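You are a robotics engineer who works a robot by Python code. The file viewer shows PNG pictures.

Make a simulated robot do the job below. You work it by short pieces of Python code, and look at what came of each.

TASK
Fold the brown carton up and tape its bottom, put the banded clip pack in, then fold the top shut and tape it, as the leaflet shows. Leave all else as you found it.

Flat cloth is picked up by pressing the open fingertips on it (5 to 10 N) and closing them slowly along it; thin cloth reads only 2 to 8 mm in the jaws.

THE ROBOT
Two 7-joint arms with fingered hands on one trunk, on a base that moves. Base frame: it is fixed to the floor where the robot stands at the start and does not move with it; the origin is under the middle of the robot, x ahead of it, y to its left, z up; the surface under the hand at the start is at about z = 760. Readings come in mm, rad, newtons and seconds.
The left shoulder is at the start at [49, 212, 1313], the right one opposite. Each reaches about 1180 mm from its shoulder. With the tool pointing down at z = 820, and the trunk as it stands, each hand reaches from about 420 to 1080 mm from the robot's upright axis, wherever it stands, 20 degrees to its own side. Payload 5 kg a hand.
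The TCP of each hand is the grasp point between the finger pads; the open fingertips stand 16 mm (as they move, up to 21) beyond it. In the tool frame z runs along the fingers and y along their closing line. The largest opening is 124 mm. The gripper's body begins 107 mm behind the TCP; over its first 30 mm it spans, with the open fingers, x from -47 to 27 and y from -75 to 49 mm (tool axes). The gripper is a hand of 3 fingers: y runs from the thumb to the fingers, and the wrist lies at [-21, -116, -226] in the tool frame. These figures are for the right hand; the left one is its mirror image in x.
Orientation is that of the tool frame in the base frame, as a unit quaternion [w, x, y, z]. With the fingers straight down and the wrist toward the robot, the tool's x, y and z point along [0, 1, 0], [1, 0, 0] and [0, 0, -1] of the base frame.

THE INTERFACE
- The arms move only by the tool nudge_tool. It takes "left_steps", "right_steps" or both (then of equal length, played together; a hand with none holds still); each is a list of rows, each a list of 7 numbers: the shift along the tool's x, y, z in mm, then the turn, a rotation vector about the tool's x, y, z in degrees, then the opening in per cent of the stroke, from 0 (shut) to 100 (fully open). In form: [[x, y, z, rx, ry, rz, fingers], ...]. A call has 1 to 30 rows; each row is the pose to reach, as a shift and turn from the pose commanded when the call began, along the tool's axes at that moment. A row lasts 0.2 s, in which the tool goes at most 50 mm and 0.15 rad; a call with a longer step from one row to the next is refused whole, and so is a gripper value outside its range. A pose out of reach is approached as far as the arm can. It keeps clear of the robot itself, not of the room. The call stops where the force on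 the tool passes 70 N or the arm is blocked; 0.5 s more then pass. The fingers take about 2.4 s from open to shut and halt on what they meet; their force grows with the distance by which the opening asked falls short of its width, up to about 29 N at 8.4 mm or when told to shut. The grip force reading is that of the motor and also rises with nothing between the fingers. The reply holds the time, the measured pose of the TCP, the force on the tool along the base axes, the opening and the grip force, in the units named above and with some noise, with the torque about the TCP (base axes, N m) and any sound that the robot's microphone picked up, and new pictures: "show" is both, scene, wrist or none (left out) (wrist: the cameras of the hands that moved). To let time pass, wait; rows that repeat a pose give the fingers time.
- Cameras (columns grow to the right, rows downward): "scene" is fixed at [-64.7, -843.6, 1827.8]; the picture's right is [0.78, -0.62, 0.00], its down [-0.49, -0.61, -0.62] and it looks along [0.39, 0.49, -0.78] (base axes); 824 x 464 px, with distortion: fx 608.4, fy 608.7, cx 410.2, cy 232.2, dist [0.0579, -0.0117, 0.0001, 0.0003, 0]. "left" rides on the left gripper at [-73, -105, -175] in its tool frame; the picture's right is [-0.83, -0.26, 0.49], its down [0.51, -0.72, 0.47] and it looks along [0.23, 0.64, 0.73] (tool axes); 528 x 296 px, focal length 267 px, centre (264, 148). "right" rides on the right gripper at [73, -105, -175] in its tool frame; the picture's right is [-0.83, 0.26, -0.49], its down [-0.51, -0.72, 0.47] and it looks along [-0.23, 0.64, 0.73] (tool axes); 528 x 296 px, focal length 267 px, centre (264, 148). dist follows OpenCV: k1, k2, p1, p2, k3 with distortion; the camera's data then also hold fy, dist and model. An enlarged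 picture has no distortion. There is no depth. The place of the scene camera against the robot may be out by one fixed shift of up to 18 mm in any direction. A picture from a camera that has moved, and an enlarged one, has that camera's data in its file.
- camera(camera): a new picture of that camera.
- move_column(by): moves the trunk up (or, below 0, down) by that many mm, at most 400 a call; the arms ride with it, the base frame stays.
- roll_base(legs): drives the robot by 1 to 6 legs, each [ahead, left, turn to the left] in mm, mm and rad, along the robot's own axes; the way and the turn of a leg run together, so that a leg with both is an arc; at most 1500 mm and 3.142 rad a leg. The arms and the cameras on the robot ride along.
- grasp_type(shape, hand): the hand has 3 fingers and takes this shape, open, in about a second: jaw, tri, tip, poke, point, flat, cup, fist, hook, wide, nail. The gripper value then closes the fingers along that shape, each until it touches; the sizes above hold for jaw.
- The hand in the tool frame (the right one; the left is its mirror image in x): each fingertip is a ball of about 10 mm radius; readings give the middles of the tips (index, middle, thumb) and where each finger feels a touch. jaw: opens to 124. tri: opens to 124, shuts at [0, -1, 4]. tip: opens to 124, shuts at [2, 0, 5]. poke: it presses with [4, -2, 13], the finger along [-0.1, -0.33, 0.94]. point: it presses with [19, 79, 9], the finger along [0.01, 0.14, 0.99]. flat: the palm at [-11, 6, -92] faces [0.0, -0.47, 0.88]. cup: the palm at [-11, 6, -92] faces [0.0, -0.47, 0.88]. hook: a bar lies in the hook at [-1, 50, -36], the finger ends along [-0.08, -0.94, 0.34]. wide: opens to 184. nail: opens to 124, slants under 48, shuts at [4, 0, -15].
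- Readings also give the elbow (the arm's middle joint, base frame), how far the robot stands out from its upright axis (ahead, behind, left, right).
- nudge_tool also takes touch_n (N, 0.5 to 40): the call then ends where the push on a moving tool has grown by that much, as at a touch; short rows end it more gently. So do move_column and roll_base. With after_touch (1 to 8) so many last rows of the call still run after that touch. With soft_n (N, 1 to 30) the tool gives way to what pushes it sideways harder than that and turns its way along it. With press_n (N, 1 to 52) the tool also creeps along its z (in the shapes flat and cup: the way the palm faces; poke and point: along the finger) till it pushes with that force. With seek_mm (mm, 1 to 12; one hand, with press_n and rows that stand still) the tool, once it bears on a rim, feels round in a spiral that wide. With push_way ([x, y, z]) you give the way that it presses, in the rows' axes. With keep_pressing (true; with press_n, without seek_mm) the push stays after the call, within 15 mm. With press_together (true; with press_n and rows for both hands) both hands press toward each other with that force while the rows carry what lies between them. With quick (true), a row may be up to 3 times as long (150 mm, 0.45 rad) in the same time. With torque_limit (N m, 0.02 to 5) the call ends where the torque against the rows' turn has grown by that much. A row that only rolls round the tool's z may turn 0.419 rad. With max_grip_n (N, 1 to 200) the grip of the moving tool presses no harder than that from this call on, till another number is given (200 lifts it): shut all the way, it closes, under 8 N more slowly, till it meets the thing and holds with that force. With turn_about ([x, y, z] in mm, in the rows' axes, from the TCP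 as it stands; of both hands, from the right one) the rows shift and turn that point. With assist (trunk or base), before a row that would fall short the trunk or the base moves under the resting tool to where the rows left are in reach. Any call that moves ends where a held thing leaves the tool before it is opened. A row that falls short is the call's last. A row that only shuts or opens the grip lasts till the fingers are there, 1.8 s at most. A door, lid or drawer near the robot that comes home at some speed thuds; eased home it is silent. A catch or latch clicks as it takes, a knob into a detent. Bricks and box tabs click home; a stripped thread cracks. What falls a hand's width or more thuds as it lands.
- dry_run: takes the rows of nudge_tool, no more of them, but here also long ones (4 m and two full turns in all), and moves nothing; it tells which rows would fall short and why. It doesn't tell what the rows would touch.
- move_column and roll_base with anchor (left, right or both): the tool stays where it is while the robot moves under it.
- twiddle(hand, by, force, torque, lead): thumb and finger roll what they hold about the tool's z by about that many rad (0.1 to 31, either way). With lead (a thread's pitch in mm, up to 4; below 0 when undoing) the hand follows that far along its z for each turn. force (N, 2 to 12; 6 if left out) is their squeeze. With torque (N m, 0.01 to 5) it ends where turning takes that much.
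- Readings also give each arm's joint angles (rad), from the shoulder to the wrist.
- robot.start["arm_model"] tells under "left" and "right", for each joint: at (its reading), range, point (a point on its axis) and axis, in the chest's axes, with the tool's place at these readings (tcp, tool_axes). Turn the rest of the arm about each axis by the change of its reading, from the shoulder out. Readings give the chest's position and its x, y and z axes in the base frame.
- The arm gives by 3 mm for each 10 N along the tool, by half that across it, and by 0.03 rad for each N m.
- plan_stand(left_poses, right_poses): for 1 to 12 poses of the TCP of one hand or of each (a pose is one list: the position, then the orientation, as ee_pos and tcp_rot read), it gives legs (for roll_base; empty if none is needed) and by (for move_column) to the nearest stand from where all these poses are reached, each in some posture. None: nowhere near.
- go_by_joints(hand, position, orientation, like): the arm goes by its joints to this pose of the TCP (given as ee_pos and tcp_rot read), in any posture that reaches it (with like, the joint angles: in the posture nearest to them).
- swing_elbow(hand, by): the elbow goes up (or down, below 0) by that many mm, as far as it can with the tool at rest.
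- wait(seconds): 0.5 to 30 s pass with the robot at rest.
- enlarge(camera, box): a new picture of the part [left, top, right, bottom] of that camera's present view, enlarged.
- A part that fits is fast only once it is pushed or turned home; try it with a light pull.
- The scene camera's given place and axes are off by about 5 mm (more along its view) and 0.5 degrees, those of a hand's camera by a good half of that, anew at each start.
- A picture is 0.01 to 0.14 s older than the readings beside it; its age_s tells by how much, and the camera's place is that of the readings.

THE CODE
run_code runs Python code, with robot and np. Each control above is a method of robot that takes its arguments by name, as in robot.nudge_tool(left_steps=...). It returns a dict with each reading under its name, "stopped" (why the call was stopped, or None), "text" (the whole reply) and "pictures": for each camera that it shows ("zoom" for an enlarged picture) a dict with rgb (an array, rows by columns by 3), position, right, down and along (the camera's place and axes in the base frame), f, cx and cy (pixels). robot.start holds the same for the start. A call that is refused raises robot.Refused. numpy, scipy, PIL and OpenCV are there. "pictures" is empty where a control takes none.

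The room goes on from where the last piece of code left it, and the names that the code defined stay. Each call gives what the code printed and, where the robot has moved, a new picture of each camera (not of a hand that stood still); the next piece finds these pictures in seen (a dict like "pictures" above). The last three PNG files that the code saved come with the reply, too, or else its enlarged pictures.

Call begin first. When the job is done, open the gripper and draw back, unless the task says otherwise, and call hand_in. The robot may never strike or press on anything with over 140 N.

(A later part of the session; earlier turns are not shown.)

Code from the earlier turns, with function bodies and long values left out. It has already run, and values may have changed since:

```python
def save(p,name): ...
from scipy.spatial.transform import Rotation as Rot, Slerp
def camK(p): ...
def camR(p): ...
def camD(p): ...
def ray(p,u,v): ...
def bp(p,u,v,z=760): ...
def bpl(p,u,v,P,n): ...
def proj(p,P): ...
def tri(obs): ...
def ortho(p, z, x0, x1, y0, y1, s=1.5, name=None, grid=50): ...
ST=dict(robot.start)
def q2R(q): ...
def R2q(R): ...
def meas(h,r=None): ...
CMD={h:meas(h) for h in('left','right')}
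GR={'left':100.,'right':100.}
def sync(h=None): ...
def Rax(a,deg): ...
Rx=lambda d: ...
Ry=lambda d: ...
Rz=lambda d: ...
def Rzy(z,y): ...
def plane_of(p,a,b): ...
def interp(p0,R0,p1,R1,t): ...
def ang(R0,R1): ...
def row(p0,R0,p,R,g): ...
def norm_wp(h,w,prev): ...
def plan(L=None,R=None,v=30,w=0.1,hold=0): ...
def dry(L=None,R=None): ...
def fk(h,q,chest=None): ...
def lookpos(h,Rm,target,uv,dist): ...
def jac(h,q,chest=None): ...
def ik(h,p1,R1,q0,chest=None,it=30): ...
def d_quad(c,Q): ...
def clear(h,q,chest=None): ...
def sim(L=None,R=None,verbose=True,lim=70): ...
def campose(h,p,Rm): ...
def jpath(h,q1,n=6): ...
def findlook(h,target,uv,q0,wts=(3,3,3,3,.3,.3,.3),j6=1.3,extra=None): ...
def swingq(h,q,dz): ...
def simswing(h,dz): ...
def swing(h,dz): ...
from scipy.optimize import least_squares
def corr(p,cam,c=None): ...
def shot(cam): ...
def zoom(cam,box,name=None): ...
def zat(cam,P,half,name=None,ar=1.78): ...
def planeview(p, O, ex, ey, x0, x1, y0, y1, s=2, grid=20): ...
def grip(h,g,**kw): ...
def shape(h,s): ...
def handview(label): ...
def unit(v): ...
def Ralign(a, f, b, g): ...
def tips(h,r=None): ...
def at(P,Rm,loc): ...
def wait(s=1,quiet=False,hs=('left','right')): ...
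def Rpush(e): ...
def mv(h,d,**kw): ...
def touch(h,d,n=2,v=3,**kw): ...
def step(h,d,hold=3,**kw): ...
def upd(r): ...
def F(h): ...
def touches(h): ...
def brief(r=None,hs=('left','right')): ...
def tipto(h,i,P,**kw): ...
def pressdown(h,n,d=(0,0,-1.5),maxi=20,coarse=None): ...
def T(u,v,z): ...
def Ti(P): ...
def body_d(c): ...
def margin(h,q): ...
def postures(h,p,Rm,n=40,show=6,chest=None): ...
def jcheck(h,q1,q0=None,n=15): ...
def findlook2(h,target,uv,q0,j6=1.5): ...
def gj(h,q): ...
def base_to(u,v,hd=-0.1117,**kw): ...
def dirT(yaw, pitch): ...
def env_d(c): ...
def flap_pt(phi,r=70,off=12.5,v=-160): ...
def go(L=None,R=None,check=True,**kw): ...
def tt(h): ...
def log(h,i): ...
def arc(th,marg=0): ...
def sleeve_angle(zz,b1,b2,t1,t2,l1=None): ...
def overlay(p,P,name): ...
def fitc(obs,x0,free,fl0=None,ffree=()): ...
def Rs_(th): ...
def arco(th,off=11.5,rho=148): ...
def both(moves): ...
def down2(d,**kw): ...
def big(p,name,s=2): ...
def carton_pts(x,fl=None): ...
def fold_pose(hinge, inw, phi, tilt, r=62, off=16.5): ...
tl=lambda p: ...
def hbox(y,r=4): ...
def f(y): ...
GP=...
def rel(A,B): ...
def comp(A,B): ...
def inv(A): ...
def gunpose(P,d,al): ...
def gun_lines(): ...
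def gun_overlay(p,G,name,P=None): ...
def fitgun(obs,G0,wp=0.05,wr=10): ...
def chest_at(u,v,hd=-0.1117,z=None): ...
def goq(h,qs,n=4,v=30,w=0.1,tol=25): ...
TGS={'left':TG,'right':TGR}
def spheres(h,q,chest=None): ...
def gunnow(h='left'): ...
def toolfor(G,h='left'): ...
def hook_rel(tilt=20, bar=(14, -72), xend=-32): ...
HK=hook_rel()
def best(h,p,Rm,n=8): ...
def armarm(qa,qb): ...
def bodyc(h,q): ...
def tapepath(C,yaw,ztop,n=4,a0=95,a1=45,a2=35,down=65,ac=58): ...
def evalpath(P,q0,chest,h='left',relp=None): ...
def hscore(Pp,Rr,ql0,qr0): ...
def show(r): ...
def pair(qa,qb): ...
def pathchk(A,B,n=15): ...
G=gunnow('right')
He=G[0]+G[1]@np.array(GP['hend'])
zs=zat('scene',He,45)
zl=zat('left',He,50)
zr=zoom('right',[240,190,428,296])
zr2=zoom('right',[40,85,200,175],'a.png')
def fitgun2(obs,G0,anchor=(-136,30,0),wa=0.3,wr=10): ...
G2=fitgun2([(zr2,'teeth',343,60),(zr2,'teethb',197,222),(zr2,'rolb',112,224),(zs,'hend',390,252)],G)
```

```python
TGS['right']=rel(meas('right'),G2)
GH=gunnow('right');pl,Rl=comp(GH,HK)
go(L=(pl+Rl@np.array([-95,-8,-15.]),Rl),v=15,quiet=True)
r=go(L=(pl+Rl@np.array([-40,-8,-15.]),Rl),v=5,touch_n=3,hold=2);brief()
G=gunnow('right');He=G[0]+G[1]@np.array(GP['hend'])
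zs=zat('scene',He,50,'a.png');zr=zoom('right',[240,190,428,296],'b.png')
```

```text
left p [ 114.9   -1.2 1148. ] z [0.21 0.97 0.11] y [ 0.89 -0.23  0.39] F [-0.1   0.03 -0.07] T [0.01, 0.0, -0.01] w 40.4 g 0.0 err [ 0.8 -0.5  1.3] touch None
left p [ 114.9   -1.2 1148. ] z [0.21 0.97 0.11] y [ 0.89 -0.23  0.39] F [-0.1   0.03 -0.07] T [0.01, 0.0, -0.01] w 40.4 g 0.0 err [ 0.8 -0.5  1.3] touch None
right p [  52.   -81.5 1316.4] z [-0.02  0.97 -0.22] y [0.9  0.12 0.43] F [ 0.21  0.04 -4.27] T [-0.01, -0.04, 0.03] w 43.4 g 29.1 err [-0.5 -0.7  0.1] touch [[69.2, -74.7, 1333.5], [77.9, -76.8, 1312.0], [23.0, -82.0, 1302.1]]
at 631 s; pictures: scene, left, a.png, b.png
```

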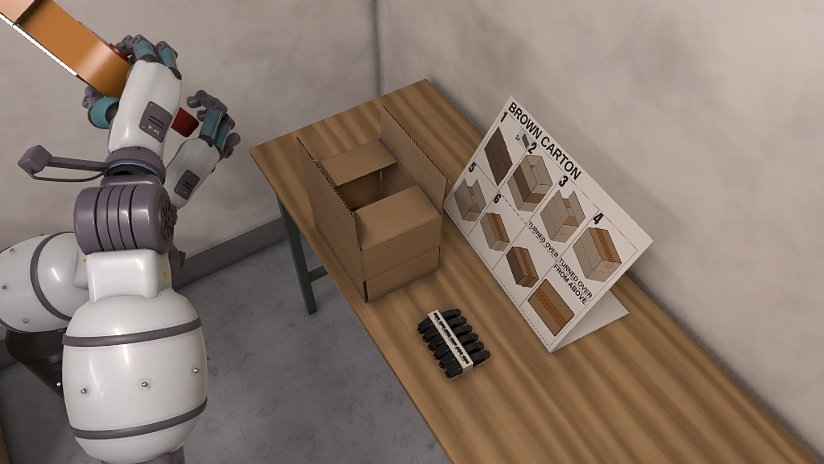

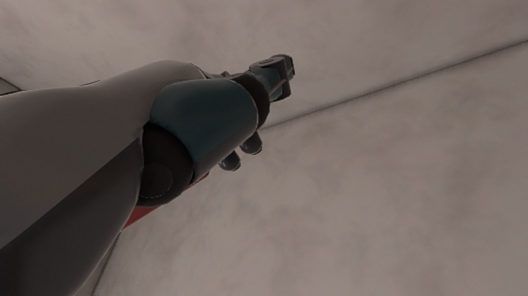

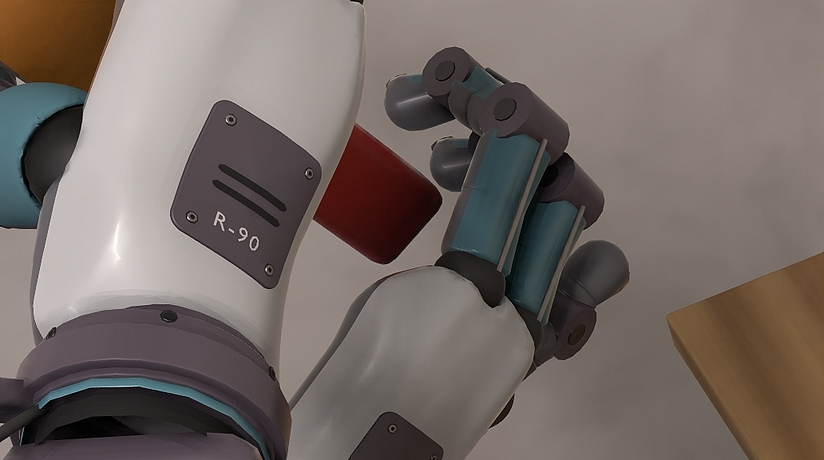

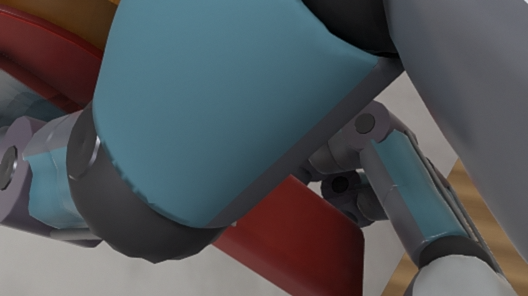

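```python
r=go(L=(pl+Rl@np.array([0,-8,-15.]),Rl),v=4,touch_n=3,hold=2);brief()
G=gunnow('right');He=G[0]+G[1]@np.array(GP['hend'])
zs=zat('scene',He,50,'a.png');zl=zoom('left',[100,100,300,240],'b.png')
for k in('hend','hfront','prear'): Gr=rel(meas('left'),G);print(k,(Gr[0]+Gr[1]@np.array(GP[k])).round(1))
```

```text
left p [  96.6   -2.3 1184.3] z [0.21 0.97 0.11] y [ 0.89 -0.23  0.39] F [-0.13  0.01 -0.08] T [0.04, -0.03, -0.01] w 40.4 g 0.0 err [-1.4 -1.1  1. ] touch None
left p [  96.6   -2.3 1184.3] z [0.21 0.97 0.11] y [ 0.89 -0.23  0.39] F [-0.13  0.01 -0.08] T [0.04, -0.03, -0.01] w 40.4 g 0.0 err [-1.4 -1.1  1. ] touch None
right p [  52.   -81.6 1316.4] z [-0.02  0.97 -0.22] y [0.9  0.12 0.43] F [-0.17 -0.37 -3.98] T [-0.01, 0.0, 0.01] w 43.4 g 28.6 err [-0.5 -0.8  0.1] touch [[67.8, -75.0, 1332.9], [78.9, -76.5, 1311.6], [23.3, -83.1, 1302.0]]
hend [-33.6  22.5 -55.8]
hfront [ 97.5  23.  -55.5]
prear [  75.     7.1 -101.9]
at 634 s; pictures: scene, left, a.png, b.png
```

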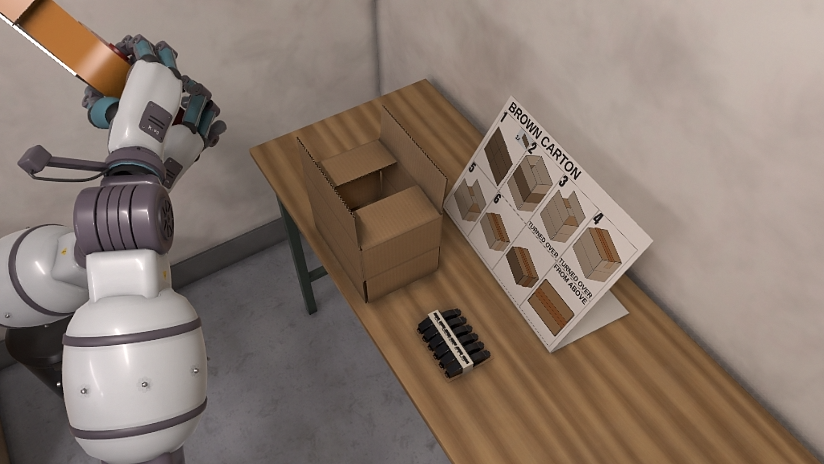

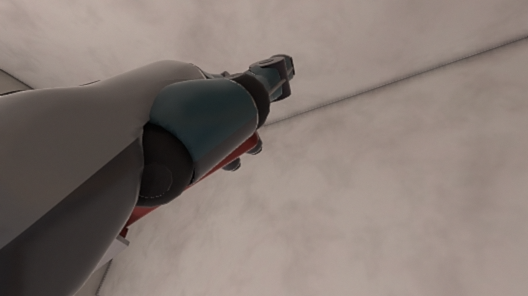

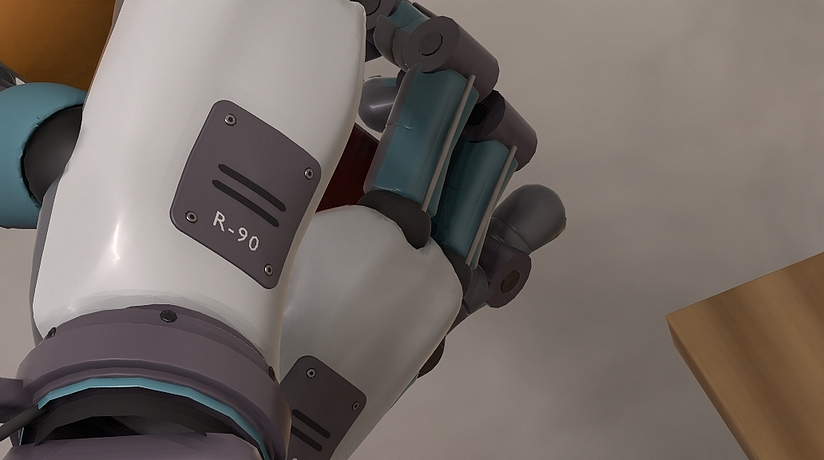

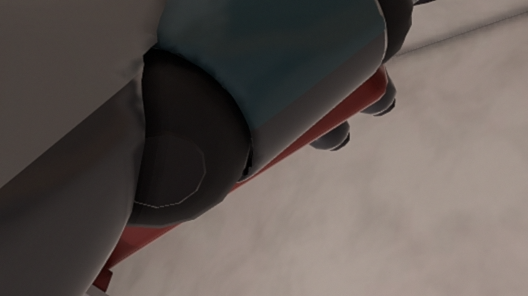

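```python
def tl(h):
    Rm=meas(h)[1];G=rel(meas(h),gunnow('right'))
    print(h[0],'Ftool',(Rm.T@F(h)).round(1),'T',(Rm.T@np.array(ST[h+'_wrist_torque'])).round(2),'Fother',F('right').round(1),'bar',(G[0]+G[1]@np.array(GP['hend'])).round(1),'w',ST[h+'_width'],'g',ST[h+'_grip_force'],ST[h+'_fingertips'][:2],ST.get(h+'_touch'))
for i in range(9):
    step('left',Rl@np.array([0,1.1,2.]),hold=2);tl('left')
    if np.linalg.norm(F('left'))>1.2: break
```

```text
l Ftool [ 0.   0.5 -0.3] T [0.02 0.01 0.  ] Fother [-0.2  0.3 -3.9] bar [-33.3  19.6 -59.1] w 40.4 g 0.1 [[-11.7, 42.3, -19.6], [15.0, 45.3, -11.4]] None
l Ftool [-0.  -0.2  0.1] T [-0.01  0.   -0.02] Fother [-0.1 -0.  -4. ] bar [-33.2  20.5 -61. ] w 40.4 g 0.1 [[-11.7, 42.3, -19.6], [15.0, 45.3, -11.4]] None
l Ftool [ 0.4  0.1 -0. ] T [ 0.01  0.03 -0.  ] Fother [ 0.2 -0.1 -4.3] bar [-32.9  17.2 -63.4] w 40.4 g 0.0 [[-11.7, 42.3, -19.6], [15.0, 45.3, -11.4]] None
l Ftool [-0.8 -0.2  0.2] T [-0.04  0.02 -0.01] Fother [ 0.3  0.7 -3.7] bar [-33.6  16.7 -61.7] w 40.4 g 0.1 [[-11.7, 42.3, -19.6], [15.0, 45.3, -11.4]] [None, None, [-30.7, 9.2, -74.4]]
l Ftool [-0.6 -0.2 -0.3] T [-0.04  0.    0.02] Fother [ 0.4  0.  -3.4] bar [-31.5  16.9 -65.1] w 40.4 g 0.0 [[-11.7, 42.3, -19.6], [15.0, 45.3, -11.4]] [None, None, [-31.5, 9.2, -75.2]]
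l Ftool [-0.3 -0.1 -0.9] T [-0.01 -0.02  0.02] Fother [ 0.1  0.9 -3.6] bar [-34.7  15.7 -65.5] w 40.4 g 0.0 [[-11.7, 42.3, -19.6], [15.0, 45.3, -11.4]] [None, None, [-32.4, 6.4, -74.8]]
l Ftool [-0.5 -0.2 -1.2] T [-0.02  0.04  0.04] Fother [ 0.2  0.6 -3.3] bar [-33.7  14.2 -68.1] w 40.4 g 0.0 [[-11.7, 42.3, -19.6], [15.0, 45.3, -11.4]] [None, None, [-31.0, 5.5, -74.3]]
at 639 s; pictures: scene, left
```

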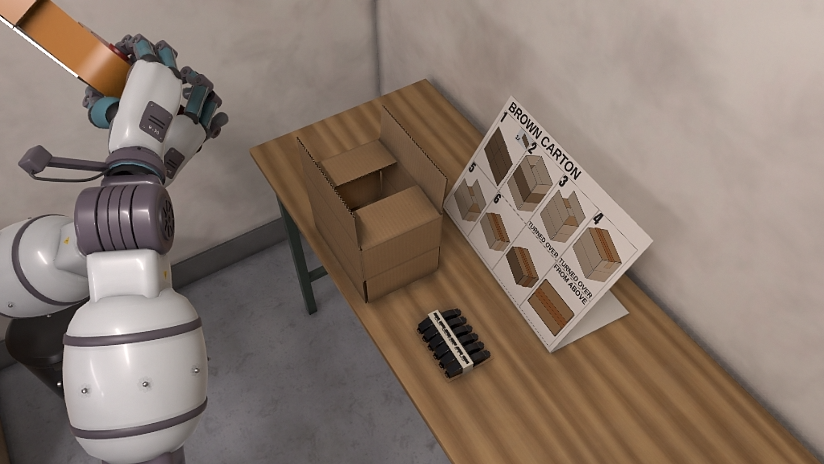

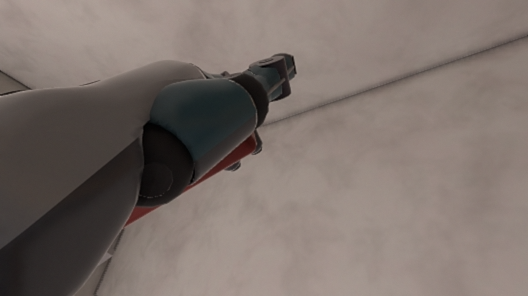

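```python
step('left',Rl@np.array([-2.5,0,0.]),hold=2);tl('left')
step('left',Rl@np.array([-2.5,0,0.]),hold=2);tl('left')
for g in(85,70,55):
    go(L=(None,None,g),hold=2,quiet=True);tl('left')
```

```text
l Ftool [-0.5 -0.  -0.9] T [ 0.    0.   -0.01] Fother [-0.1  0.4 -3.9] bar [-32.1  13.4 -69.4] w 40.4 g 0.1 [[-11.7, 42.3, -19.6], [15.0, 45.3, -11.4]] [None, None, [-28.5, 4.1, -75.0]]
l Ftool [-0.   0.  -0.4] T [-0.01  0.    0.01] Fother [-0.   1.  -3.7] bar [-29.   12.4 -69. ] w 40.4 g 0.0 [[-11.7, 42.3, -19.6], [15.0, 45.3, -11.4]] [None, None, [-26.2, 2.9, -78.5]]
l Ftool [-0.1 -0.1 -0.4] T [-0.02 -0.03 -0.01] Fother [ 0.2  0.4 -4. ] bar [-29.   12.5 -69.8] w 34.0 g 0.1 [[-10.8, 32.0, -23.2], [14.9, 34.6, -18.0]] [None, None, [-26.1, 4.3, -78.1]]
l Ftool [-0.3 -0.2 -0.3] T [ 0.01 -0.03 -0.03] Fother [ 0.3  0.7 -3.7] bar [-29.   12.4 -69.8] w 28.3 g 0.1 [[-11.4, 23.1, -30.0], [15.7, 25.8, -24.3]] [None, None, [-26.2, 2.7, -78.1]]
l Ftool [-0.  -0.  -0.5] T [-0.02  0.   -0.01] Fother [-0.1  0.4 -3.9] bar [-29.   12.4 -69.8] w 21.9 g 0.0 [[-11.3, 15.4, -37.6], [14.0, 17.9, -30.9]] [None, None, [-26.3, 2.2, -78.0]]
at 644 s; pictures: scene, left
```

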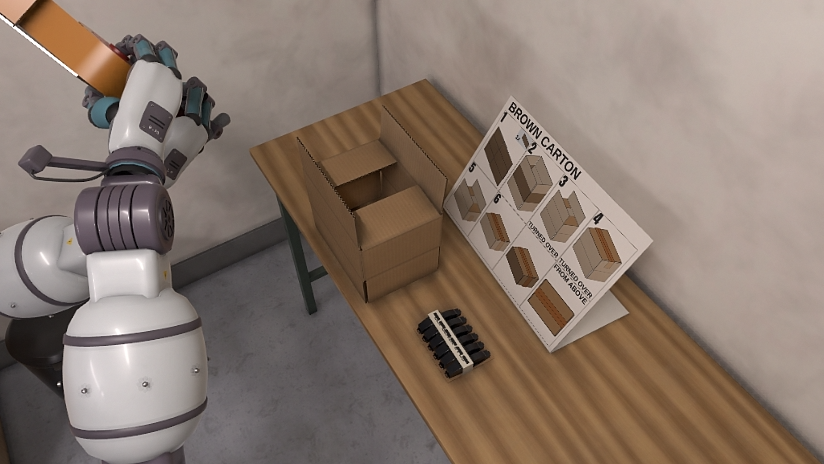

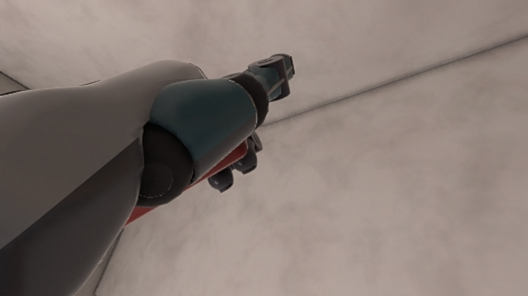

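```python
for g in(45,35,25,15):
    go(L=(None,None,g),hold=2,quiet=True);tl('left')
    if np.linalg.norm(F('left'))>4: break
```

```text
l Ftool [ 0.2  0.2 -0.3] T [-0.04  0.01  0.04] Fother [ 0.2  0.5 -4. ] bar [-29.   12.4 -69.8] w 18.2 g 3.0 [[-11.0, 12.7, -41.2], [13.9, 15.2, -35.8]] [None, None, [-26.6, 3.3, -77.7]]
l Ftool [-0.1  0.5 -0.6] T [ 0.05  0.03 -0.  ] Fother [-0.2  0.2 -3.6] bar [-28.9  12.3 -69.9] w 16.2 g 4.9 [[-11.6, 12.1, -44.5], [14.1, 13.1, -38.8]] [[-10.3, 14.8, -52.1], None, [-26.1, 2.2, -78.6]]
l Ftool [-0.2  0.4 -0.1] T [ 0.06  0.02 -0.05] Fother [-0.6  0.3 -3.5] bar [-28.5  12.1 -70.4] w 12.4 g 10.4 [[-11.0, 8.2, -46.2], [14.4, 10.0, -46.5]] [[-11.5, 10.4, -54.9], None, [-25.2, 0.2, -80.9]]
l Ftool [-0.3  0.8  0.9] T [ 0.03 -0.09  0.01] Fother [-1.  -0.9 -3.3] bar [-26.7  12.3 -71.7] w 9.5 g 14.9 [[-10.9, 7.6, -49.9], [13.7, 7.4, -49.5]] [[-12.1, 9.4, -56.1], [14.6, 9.0, -57.7], [-25.4, -1.5, -83.0]]
at 648 s; pictures: scene, left
```

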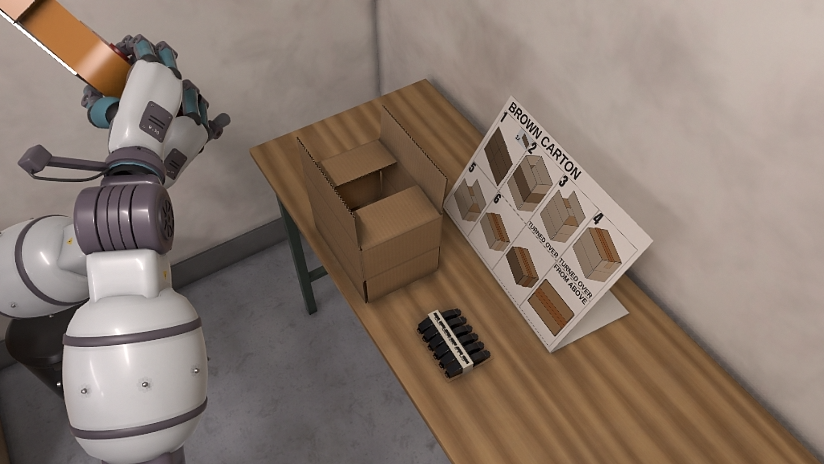

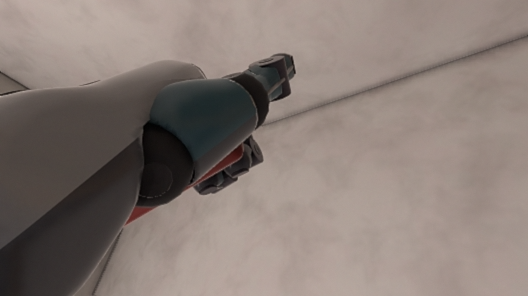

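```python
for g in(7,0,0):
    go(L=(None,None,g),hold=3,quiet=True);tl('left')
brief()
zr2=zoom('right',[40,85,200,175],'a.png');zl=zoom('left',[100,100,300,240],'b.png')
```

```text
l Ftool [-0.7  1.1  1.5] T [ 0.06 -0.1  -0.02] Fother [-1.9 -1.6 -2.7] bar [-26.7  12.1 -72.1] w 8.0 g 19.3 [[-11.0, 5.6, -52.5], [14.0, 4.3, -52.8]] [[-10.5, 6.1, -58.1], [13.5, 6.6, -59.6], [-23.5, -2.4, -84.0]]
l Ftool [-1.2  1.7  2.6] T [ 0.08 -0.06  0.04] Fother [-2.9 -2.2 -1.9] bar [-26.2  10.9 -72.5] w 7.0 g 29.0 [[-10.3, 2.5, -53.1], [13.5, 4.1, -53.8]] [[-11.0, 4.6, -60.3], [14.7, 5.7, -59.3], [-23.8, -2.7, -85.5]]
l Ftool [-1.3  2.3  3.4] T [ 0.13 -0.1  -0.  ] Fother [-3.5 -2.6 -1.6] bar [-25.9   9.2 -71.3] w 6.3 g 28.9 [[-10.5, 1.7, -54.6], [14.0, 2.9, -54.7]] [[-10.9, 3.6, -60.3], [14.6, 5.3, -60.7], [-24.0, -3.6, -84.8]]
left p [ 111.    10.8 1184.9] z [0.2  0.97 0.1 ] y [ 0.89 -0.23  0.39] F [3.28 2.78 0.06] T [-0.14, 0.02, 0.08] w 6.3 g 28.9 err [1.2 0.1 1.7] touch [[106.3, -48.6, 1170.2], [97.5, -49.7, 1194.2], [100.2, -70.7, 1152.9]]
right p [  49.7  -80.9 1317.9] z [-0.02  0.97 -0.22] y [0.9  0.12 0.42] F [-3.53 -2.65 -1.56] T [0.02, 0.25, 0.09] w 43.0 g 29.2 err [-2.8 -0.1  1.6] touch [[66.5, -73.6, 1334.9], [75.1, -75.7, 1312.7], [19.7, -81.7, 1304.6]]
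at 652 s; pictures: scene, left, a.png, b.png
```

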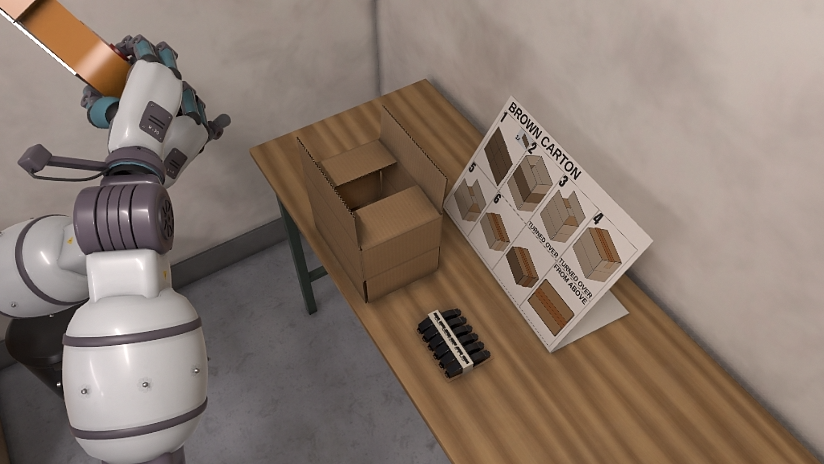

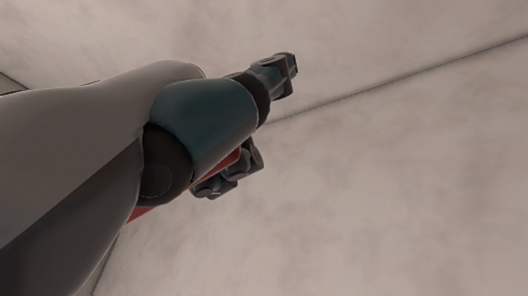

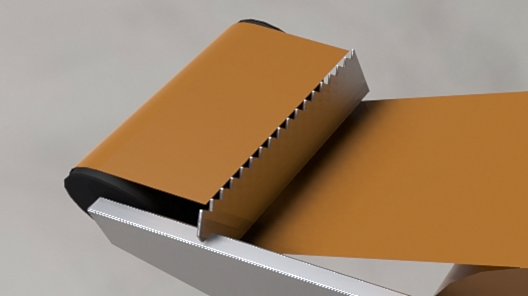

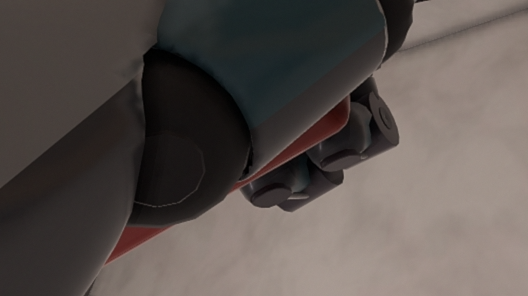

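```python
for i in range(7):
    f=(F('left')-(F('right')+[0,0,4.2]))/2
    if np.linalg.norm(f)<0.7: break
    step('left',unit(f)*min(2,np.linalg.norm(f)*0.6),hold=3);tl('left')
print(ST['left_fingertips'])
```

```text
l Ftool [-1.2  2.2  3.3] T [ 0.13 -0.17 -0.05] Fother [-3.2 -2.1 -2.6] bar [-24.7   8.4 -73.5] w 6.2 g 28.6 [[-10.5, 1.7, -54.6], [14.2, 3.2, -55.4]] [[-10.6, 3.7, -60.0], [14.0, 4.5, -61.2], [-24.0, -3.4, -84.3]]
l Ftool [-1.9  2.5  2.3] T [ 0.13 -0.17 -0.09] Fother [-3.1 -2.1 -2.5] bar [-25.2   6.  -75. ] w 5.8 g 28.7 [[-10.5, 1.7, -54.6], [13.9, 2.7, -54.8]] [[-10.6, 4.3, -60.6], [13.6, 4.6, -62.1], [-24.7, -3.7, -84.7]]
l Ftool [-1.2  1.5  2.7] T [ 0.17 -0.21 -0.11] Fother [-2.3 -2.1 -3.1] bar [-26.3   6.8 -76.4] w 6.0 g 29.0 [[-10.5, 1.7, -54.6], [13.9, 2.7, -54.8]] [[-11.5, 4.5, -61.0], [14.5, 4.0, -62.3], [-23.7, -4.3, -86.3]]
l Ftool [0.  2.  2.3] T [ 0.18 -0.38 -0.1 ] Fother [-2.  -1.5 -5.5] bar [-27.    6.4 -74.5] w 5.4 g 29.0 [[-9.8, 0.3, -54.7], [15.2, 1.0, -55.3]] [[-11.3, 4.1, -60.5], [13.6, 3.5, -62.0], [-24.1, -4.4, -85.5]]
l Ftool [0.3 1.3 2.5] T [ 0.16 -0.38 -0.13] Fother [-1.9 -2.3 -5.2] bar [-26.1   4.9 -77.3] w 5.2 g 28.9 [[-9.8, 0.3, -54.7], [15.2, 1.0, -55.3]] [[-11.1, 2.2, -61.0], [14.5, 3.1, -63.3], [-24.2, -4.3, -85.5]]
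l Ftool [1.3 0.8 1.8] T [ 0.17 -0.48 -0.11] Fother [-0.9 -1.7 -6.1] bar [-25.4   4.4 -77.8] w 5.1 g 28.6 [[-11.2, 1.4, -55.0], [15.4, 0.4, -57.4]] [[-11.9, 3.1, -60.8], [14.3, 2.4, -63.1], [-23.7, -4.6, -85.9]]
l Ftool [-0.5  0.4  1.9] T [ 0.06 -0.33 -0.11] Fother [-0.8 -1.9 -4.6] bar [-25.7   6.7 -80.2] w 4.6 g 29.2 [[-9.6, 1.3, -55.4], [15.4, 0.4, -57.4]] [[-11.0, 2.3, -60.5], [14.6, 2.0, -64.1], [-24.8, -4.8, -85.9]]
[[-9.6, 1.3, -55.4], [15.4, 0.4, -57.4], [-64.4, 57.6, -51.9]]
at 658 s; pictures: scene, left
```

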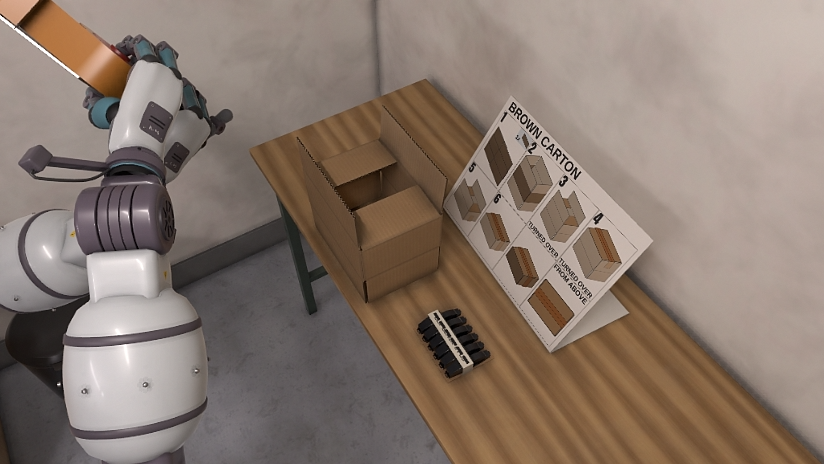

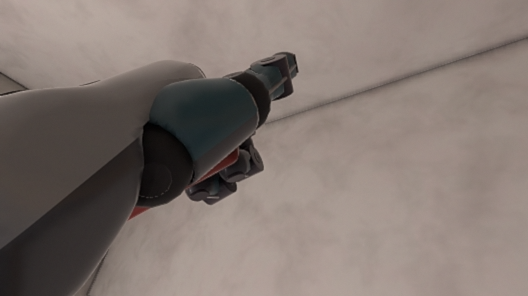

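```python
def rotabout(h,loc,rv):
    p,Rm=CMD[h];c=p+Rm@np.array(loc,float);Rr=Rot.from_rotvec(Rm@np.radians(rv)).as_matrix()
    return (c+Rr@(p-c),Rr@Rm)
for i in range(6):
    go(L=rotabout('left',[-24,5,-78],np.array([0,-0.94,-0.34])*1.0),hold=3,quiet=True);tl('left')
    f=meas('left')[1].T@(F('left')-(F('right')+[0,0,4.2]))/2
    if f[2]<0.4: break
print(ST['left_fingertips'])
```

```text
l Ftool [-0.1  0.4  1.3] T [-0.01 -0.38 -0.07] Fother [-0.9 -1.4 -4.3] bar [-25.2   5.6 -80.4] w 4.3 g 29.1 [[-9.8, 0.1, -54.6], [14.0, -0.6, -58.1]] [[-10.7, 1.8, -62.0], [14.5, 1.3, -65.4], [-23.9, -4.3, -86.2]]
l Ftool [0.4 0.9 1.9] T [ 0.06 -0.35 -0.04] Fother [-0.9 -1.8 -4.5] bar [-25.7   5.9 -78.9] w 4.0 g 28.7 [[-9.8, 0.1, -54.6], [13.8, -1.5, -59.4]] [[-10.0, 1.8, -61.7], [14.9, -0.5, -65.0], [-23.5, -3.8, -85.9]]
l Ftool [-0.2  0.1  1.4] T [-0.01 -0.18 -0.01] Fother [-0.7 -1.3 -3.4] bar [-25.9   6.5 -78.4] w 3.9 g 28.8 [[-10.0, 0.6, -55.5], [13.8, -1.5, -59.4]] [[-11.6, 2.2, -61.8], [13.9, 0.0, -66.1], [-23.9, -4.1, -85.8]]
l Ftool [-0.3  1.1  1.3] T [ 0.01 -0.19  0.06] Fother [-1.  -1.2 -3. ] bar [-27.2   6.1 -79. ] w 3.7 g 29.3 [[-10.0, 0.6, -55.5], [14.2, -2.2, -60.1]] [[-10.8, 1.9, -62.6], [14.1, 0.4, -65.2], [-23.7, -4.4, -85.8]]
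l Ftool [-0.1  1.2  1.3] T [ 0.05 -0.15  0.06] Fother [-1.5 -1.3 -2.7] bar [-25.1   9.4 -79.3] w 3.2 g 29.5 [[-10.9, -0.7, -56.8], [15.5, -3.1, -61.2]] [[-11.9, 0.5, -62.0], [13.7, -1.2, -66.6], [-24.0, -4.6, -85.0]]
l Ftool [-0.5  1.   1.1] T [ 0.01 -0.07  0.06] Fother [-1.3 -1.2 -3.1] bar [-25.8   6.8 -78.3] w 3.0 g 28.9 [[-9.4, -1.3, -56.5], [14.2, -3.1, -60.5]] [[-11.1, 0.5, -62.7], [12.3, -1.3, -67.0], [-23.5, -4.9, -86.0]]
[[-9.4, -1.3, -56.5], [14.2, -3.1, -60.5], [-65.8, 58.3, -51.6]]
at 664 s; pictures: scene, left
```

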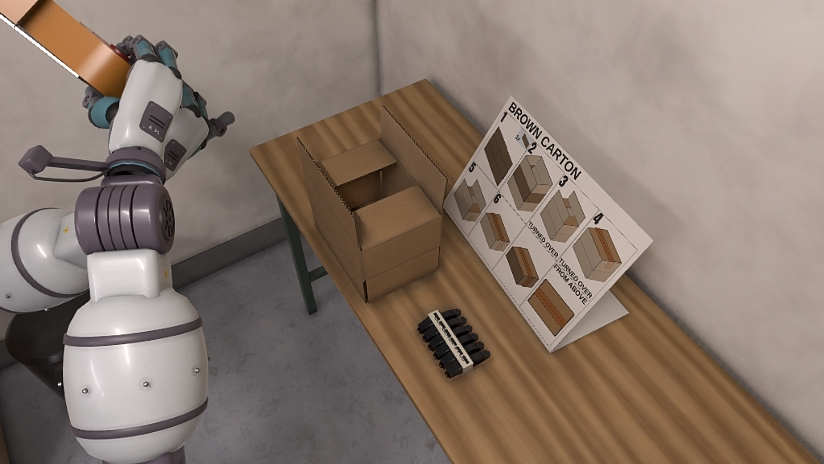

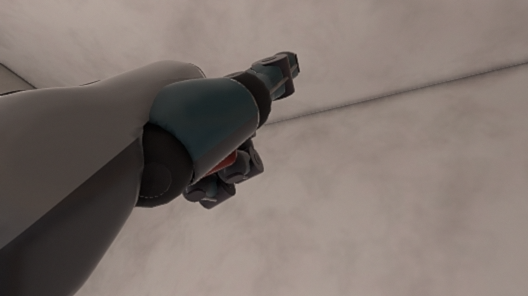

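```python
for i in range(6):
    go(L=rotabout('left',[-24,5,-78],np.array([0,-0.94,-0.34])*1.2),hold=3,quiet=True);tl('left')
    if (meas('left')[1].T@np.array(ST['left_wrist_torque']))[1]>0.25: break
print(ST['left_fingertips'])
```

```text
l Ftool [-0.5  1.3  0.8] T [-0.01 -0.09  0.09] Fother [-1.5 -0.5 -3.4] bar [-25.5   6.7 -78.8] w 3.1 g 29.1 [[-9.4, -1.3, -56.5], [14.1, -3.3, -61.6]] [[-12.1, 0.7, -62.4], [12.7, -1.1, -68.2], [-23.7, -5.0, -85.8]]
l Ftool [-0.4  1.4  0.7] T [-0.01 -0.01  0.12] Fother [-1.8 -0.3 -2.6] bar [-24.4   6.  -77.8] w 2.4 g 28.6 [[-9.4, -1.1, -57.2], [15.0, -3.2, -62.9]] [[-11.5, 1.1, -63.5], [12.9, -1.2, -69.1], [-23.8, -4.9, -85.5]]
l Ftool [-0.9  1.3  0.8] T [ 0.05 -0.03  0.21] Fother [-1.7 -0.3 -2.9] bar [-25.7   6.6 -78.6] w 2.4 g 29.2 [[-9.4, -1.1, -57.2], [13.6, -3.9, -62.9]] [[-12.0, 0.5, -63.3], [13.3, -0.6, -69.3], [-23.5, -4.4, -85.9]]
l Ftool [-0.6  1.7  0.7] T [ 0.06 -0.    0.27] Fother [-2.  -0.2 -2.8] bar [-25.6   6.3 -79.3] w 2.3 g 29.1 [[-9.7, -2.2, -57.0], [15.8, -4.3, -64.4]] [[-11.4, -0.7, -62.6], [13.0, -2.3, -69.8], [-24.6, -5.4, -85.4]]
l Ftool [-1.2  2.1  0.5] T [ 0.09 -0.01  0.26] Fother [-2.2  0.1 -2.3] bar [-25.5   6.7 -79.6] w 2.4 g 28.9 [[-9.7, -2.2, -57.0], [15.4, -3.7, -65.0]] [[-12.2, 0.4, -62.8], [13.2, -2.2, -70.6], [-23.8, -6.2, -85.5]]
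l Ftool [-0.7  1.7  0.2] T [0.02 0.04 0.27] Fother [-2.1  0.5 -3.4] bar [-25.2   3.9 -78.4] w 2.4 g 29.2 [[-10.9, -2.7, -58.1], [13.9, -3.8, -66.0]] [[-12.3, -2.2, -63.3], [13.4, -1.8, -71.9], [-23.7, -6.4, -86.4]]
[[-10.9, -2.7, -58.1], [13.9, -3.8, -66.0], [-65.9, 56.8, -51.8]]
at 670 s; pictures: scene, left
```

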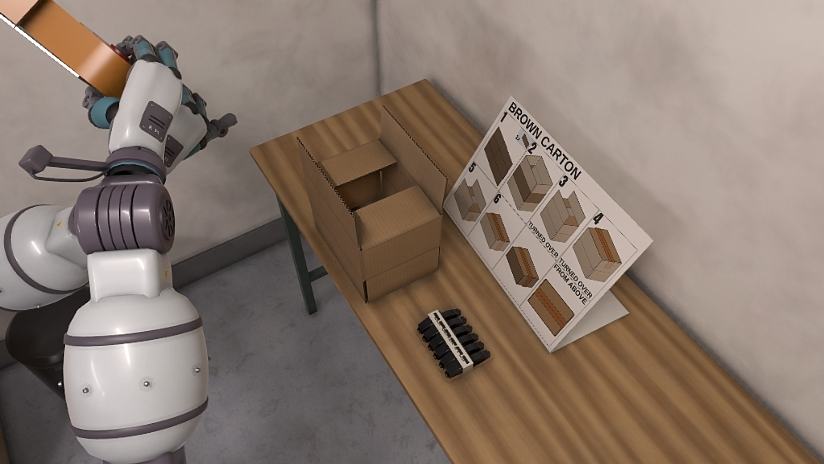

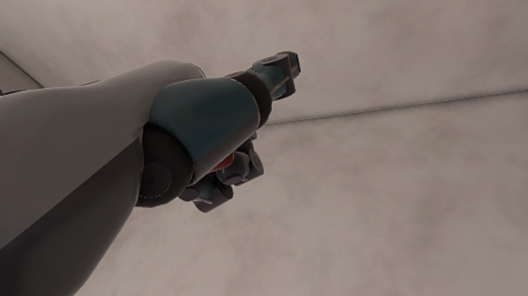

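```python
def wr():
    pL,Rl=meas('left');f=(F('left')-(F('right')+[0,0,4.2]))/2
    Tl=np.array(ST['left_wrist_torque']);c=pL+Rl@np.array([0,5,-78.]);Tc=Tl+np.cross(pL-c,F('left'))
    Tr=meas('right')[1].T@np.array(ST['right_wrist_torque'])
    return Rl.T@f,Rl.T@(Tl+np.cross((pL-c)/1000,F('left'))),Tr
for i in range(8):
    go(L=rotabout('left',[-10,5,-78],np.array([0,-0.94,-0.34])*1.2+np.array([0.3,-0.33,0.9])*(1.0 if i<4 else 0)),hold=3,quiet=True)
    f,Tc,Tr=wr();print(f.round(1),Tc.round(2),'Tr',Tr.round(2),ST['left_width'],ST['left_touch'])
    if Tc[1]>0.3: break
print(ST['left_fingertips'])
G=gunnow('right');He=G[0]+G[1]@np.array(GP['hend'])
zs=zat('scene',He,50,'a.png');zr=zoom('right',[40,85,420,296],'b.png')
```

```text
[-1.9  0.9 -0. ] [-0.14  0.21  0.11] Tr [ 0.09  0.09 -0.05] 2.3 [[-11.1, -0.9, -63.7], [13.0, -3.1, -71.1], [-23.7, -6.0, -86.3]]
[-2.3  1.2 -1.4] [-0.26  0.46  0.15] Tr [ 0.17  0.13 -0.06] 2.3 [[-12.3, -1.6, -63.5], [12.7, -2.9, -72.7], [-24.0, -5.9, -85.9]]
[[-10.9, -2.7, -58.1], [14.7, -4.7, -66.8], [-65.9, 56.8, -51.8]]
at 672 s; pictures: scene, a.png, b.png
```

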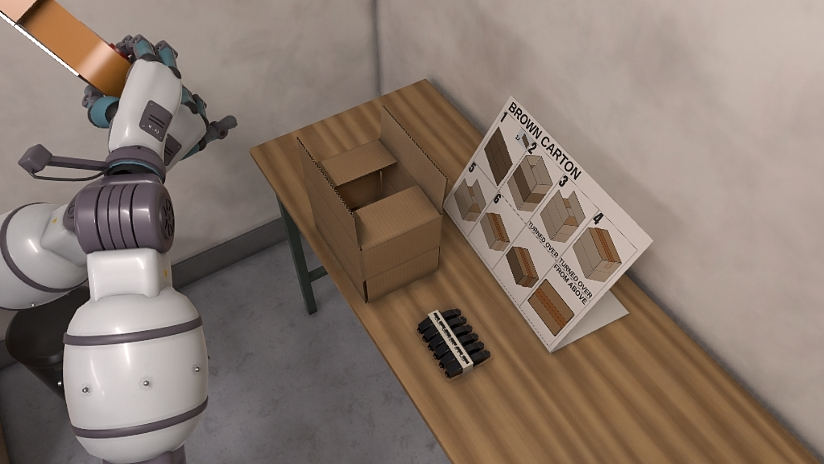

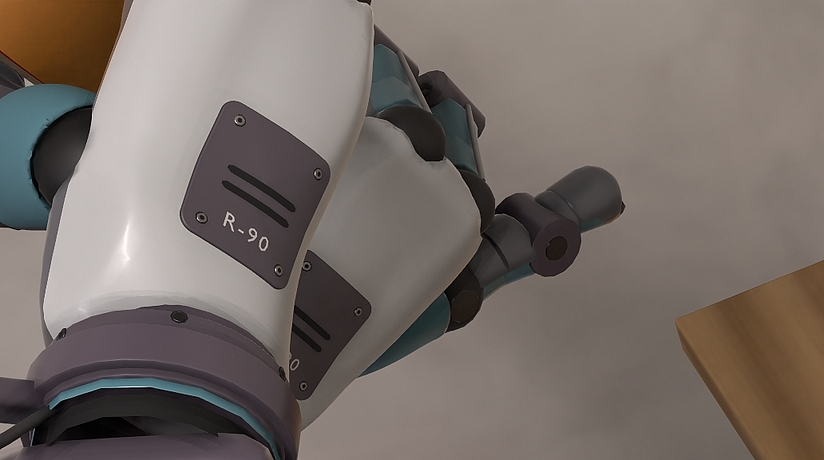

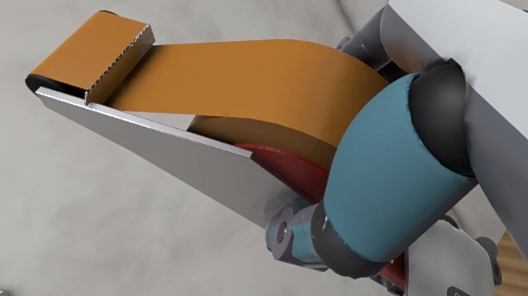

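```python
go(L=rotabout('left',[-10,5,-78],np.array([0,0.94,0.34])*2.0),hold=1,quiet=True)
go(L=(None,None,60),hold=3,quiet=True);print(wr(),ST.get('left_touch'))
Rl=CMD['left'][1];ax=unit(np.array([0.95,-0.05,-0.3]));nn=unit(np.array([0.3,-0.32,0.9]))
step('left',Rl@(-nn*9),hold=1,v=4);step('left',Rl@(ax*14),hold=2,v=4);print(wr(),ST.get('left_touch'))
for i in range(7):
    step('left',Rl@(nn*1.5),hold=2);f,Tc,Tr=wr();print(f.round(1),Tc.round(2),'Tr',Tr.round(2),ST['left_width'],ST.get('left_touch'))
    if ST.get('left_touch'): break
```

```text
(array([-1.037,  0.355, -0.143]), array([-0.048, -0.086, -0.022]), array([-0.027,  0.165, -0.014])) [None, None, [-24.6, -4.7, -81.2]]
(array([-0.087,  0.245, -0.144]), array([ 0.007,  0.   , -0.023]), array([-0.011,  0.028,  0.009])) None
[ 0.2 -0.2 -0.1] [ 0.01  0.03 -0.01] Tr [-0.02  0.03 -0.01] 24.0 None
[ 0.3 -0.1 -0.1] [0.02 0.04 0.01] Tr [-0.02  0.02 -0.01] 24.0 None
[ 0.3 -0.1 -0.3] [0.02 0.03 0.02] Tr [-0.05  0.05 -0.06] 24.1 [None, None, [-33.2, 1.0, -73.0]]
at 679 s; pictures: scene, left
```

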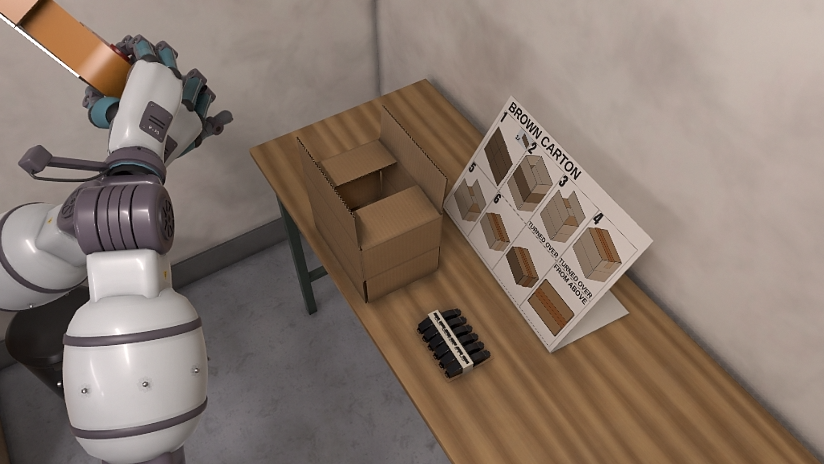

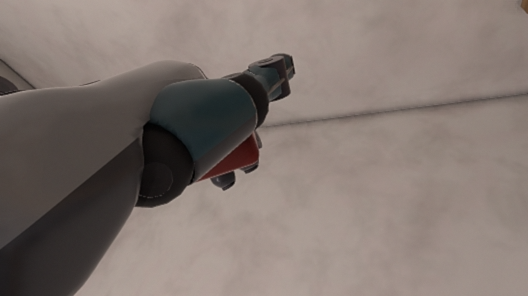

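```python
def pw(): 
    f,Tc,Tr=wr();print(f.round(1),Tc.round(2),'Tr',Tr.round(2),ST['left_width'],ST['left_grip_force'],ST.get('left_touch'))
step('left',Rl@(nn*2),hold=1)
go(L=(None,None,35),hold=1,quiet=True);pw()
go(L=(CMD['left'][0]+Rl@(nn*2),None,18),hold=2,quiet=True);pw()
go(L=(None,None,0),hold=4,quiet=True);pw()
print(ST['left_fingertips'])
```

```text
[-0.5 -0.1 -0.3] [ 0.05 -0.01 -0.05] Tr [-0.04  0.08 -0.02] 15.3 4.1 [[-13.2, 14.8, -52.8], None, [-33.7, 0.7, -73.9]]
[-0.2  0.4 -0.3] [-0.01 -0.09  0.01] Tr [-0.02  0.11 -0.04] 12.1 13.8 [[-12.9, 10.6, -55.5], None, [-34.3, 0.5, -74.5]]
[0.1 0.5 0.6] [ 0.09 -0.41  0.03] Tr [ 0.03  0.13 -0.03] 5.7 29.0 [[-12.6, 5.7, -57.9], [12.4, 7.1, -67.1], [-33.5, 2.0, -76.1]]
[[-10.5, 4.7, -51.5], [14.3, 4.9, -59.5], [-63.3, 59.2, -51.9]]
at 683 s; pictures: scene, left
```

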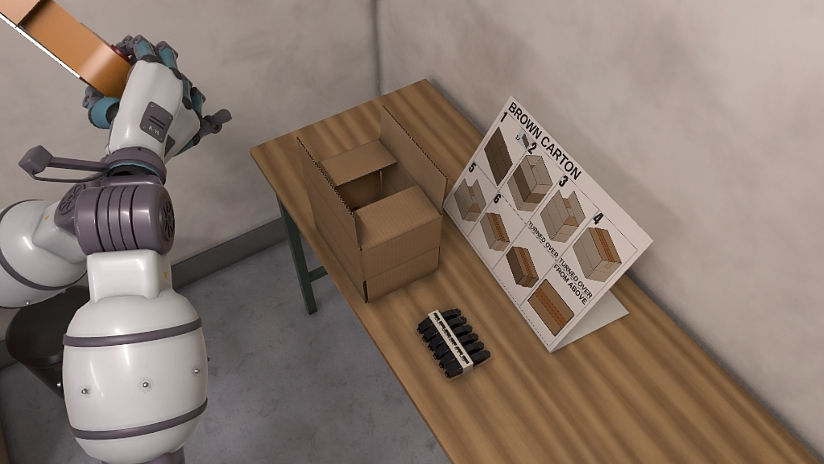

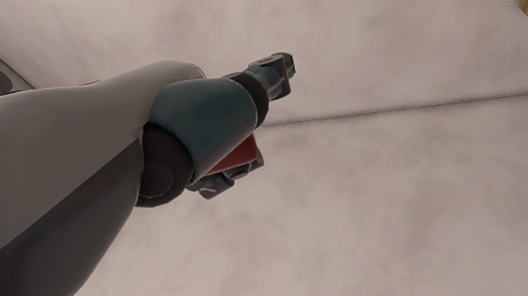

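```python
for i in range(9):
    go(L=rotabout('left',[-33,7,-68],np.array([0,-0.94,-0.34])*1.2),hold=3,quiet=True);pw()
    if wr()[1][1]>0.05: break
print(ST['left_fingertips']);print(pair(np.array(ST['left_joint angles']),np.array(ST['right_joint angles'])))
```

```text
[-0.6  0.7  2.2] [-0.1  -0.29  0.04] Tr [ 0.14  0.11 -0.02] 3.8 28.3 [[-13.6, 2.7, -60.0], [12.2, 6.2, -67.8], [-33.8, 0.0, -77.8]]
[-0.3  0.7  0.9] [-0.13 -0.14  0.06] Tr [ 0.19  0.06 -0.  ] 3.3 28.6 [[-11.9, 2.3, -60.3], [12.2, 5.7, -69.7], [-33.1, 0.4, -78.5]]
[-0.8  1.1 -0.6] [-0.24  0.16  0.11] Tr [0.22 0.08 0.03] 3.2 29.5 [[-12.3, 1.2, -61.2], [11.4, 4.4, -68.6], [-32.8, -0.3, -77.7]]
[[-10.0, 0.1, -54.8], [13.3, 3.4, -63.1], [-63.3, 59.2, -51.9]]
(-33, 'palm', 'handle')
at 686 s; pictures: scene, left
```

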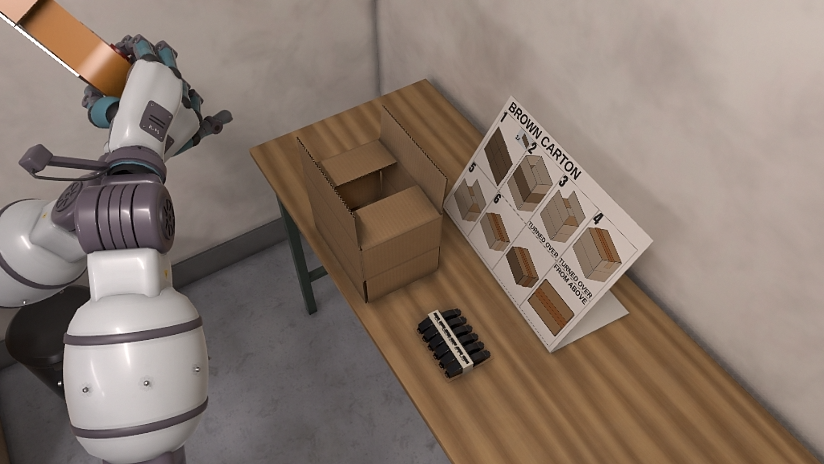

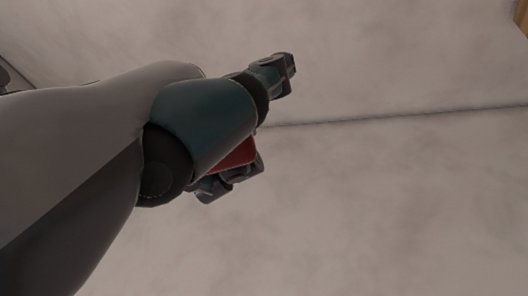

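```python
Gb=gunnow('right')
go(L=rotabout('left',[-33,7,-68],np.array([0,0.94,0.34])*0.8),hold=1,quiet=True)
print(GR)
go(R=(None,None,33),hold=3,quiet=True);print(ST['right_width'],ST['right_grip_force'],F('left'),F('right'),ST.get('left_touch'))
go(R=(None,None,45),hold=3,quiet=True);print(ST['right_width'],ST['right_grip_force'],F('left'),F('right'),ST.get('left_touch'),ST.get('right_touch'))
go(R=(None,None,75),hold=4,quiet=True);print(ST['right_width'],ST['right_grip_force'],F('left'),F('right'),ST.get('left_touch'),ST.get('right_touch'))
```

```text
{'left': 0.0, 'right': 0.0}
45.6 15.5 [ 1.11 -0.73  0.16] [-1.23  0.36 -3.11] [[-11.6, 2.6, -60.9], [12.7, 4.8, -69.8], [-33.6, 0.4, -78.4]]
56.7 0.0 [0.74 0.12 0.04] [-0.85 -0.3  -0.59] [[-12.3, 1.1, -61.4], [11.9, 3.3, -70.3], [-31.3, -1.5, -79.0]] [None, None, [-0.1, -36.4, 3.1]]
95.5 0.0 [0.33 0.47 0.  ] [-0.42 -0.57 -0.22] [[-12.2, -1.0, -60.8], [12.4, 2.5, -69.8], [-30.9, -3.5, -79.9]] [None, None, [7.5, -35.8, -71.4]]
at 692 s; pictures: scene, right
```

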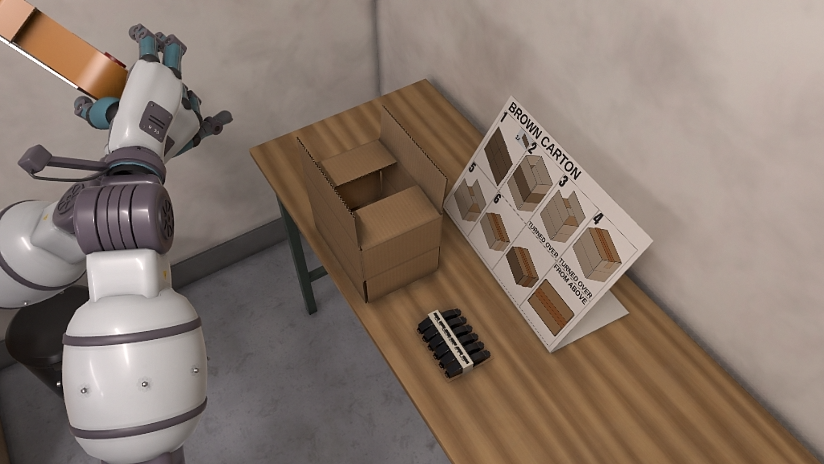

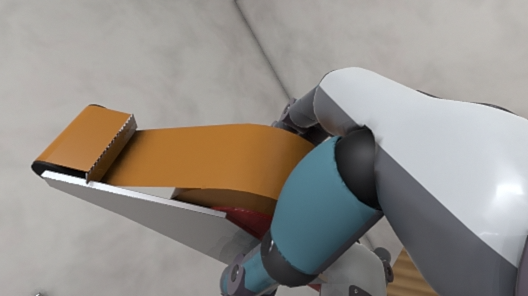

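```python
r=wait(0.6,quiet=True);print(r['text'])
```

```text
time: 692.9
left_ee_pos: [120.7, 22.2, 1174.5]
left_tcp_rot: [-0.247, 0.493, 0.572, 0.607]
left_contact_force: [0.9, 0.6, -0.5]
left_mean force: [0.08, 0.91, -0.04]
left_wrist_torque: [0.33, -0.25, 0.04]
left_width: 2.6
left_grip_force: 29.3
left_shape: hook
left_fingertips: [[-10.3, -2.6, -55.0], [13.8, -0.7, -64.9], [-64.0, 58.7, -51.1]]
left_touch: [[-12.5, 0.0, -61.7], [12.1, 1.5, -69.9], [-31.2, -3.0, -80.0]]
left_joint angles: [0.414, 0.466, -0.284, 2.079, -0.958, -1.276, -0.073]
left_elbow: [-381.2, 59.7, 966.3]
right_ee_pos: [52.0, -81.4, 1315.8]
right_tcp_rot: [-0.336, 0.407, 0.668, 0.525]
right_contact_force: [-0.9, -0.8, -0.2]
right_mean force: [-0.14, -0.62, -0.55]
right_wrist_torque: [0.01, -0.02, -0.01]
right_width: 94.9
right_grip_force: 0.2
right_shape: jaw
right_fingertips: [[8.9, 55.3, 4.8], [-16.3, 56.0, 4.5], [-0.1, -58.6, 4.1]]
right_touch: [-, -, [7.1, -36.5, -71.4]]
right_joint angles: [0.892, 0.086, -0.763, 1.864, 0.782, -0.613, 1.033]
right_elbow: [-254.7, -604.7, 1037.5]
trunk travel left (down, up): [-556.0, 8.0]
robot x, y, heading: [-577.5, -336.8, -0.105]
stands out: [742.0, 260.0, 505.0, 313.0]
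chest position: [-592.0, -336.6, 1375.2]
chest axes: [[0.9832, -0.1047, -0.1496], [0.1059, 0.9944, -0.0001], [0.1487, -0.0157, 0.9888]]
stops so far: 1
at 693 s; pictures: scene
```

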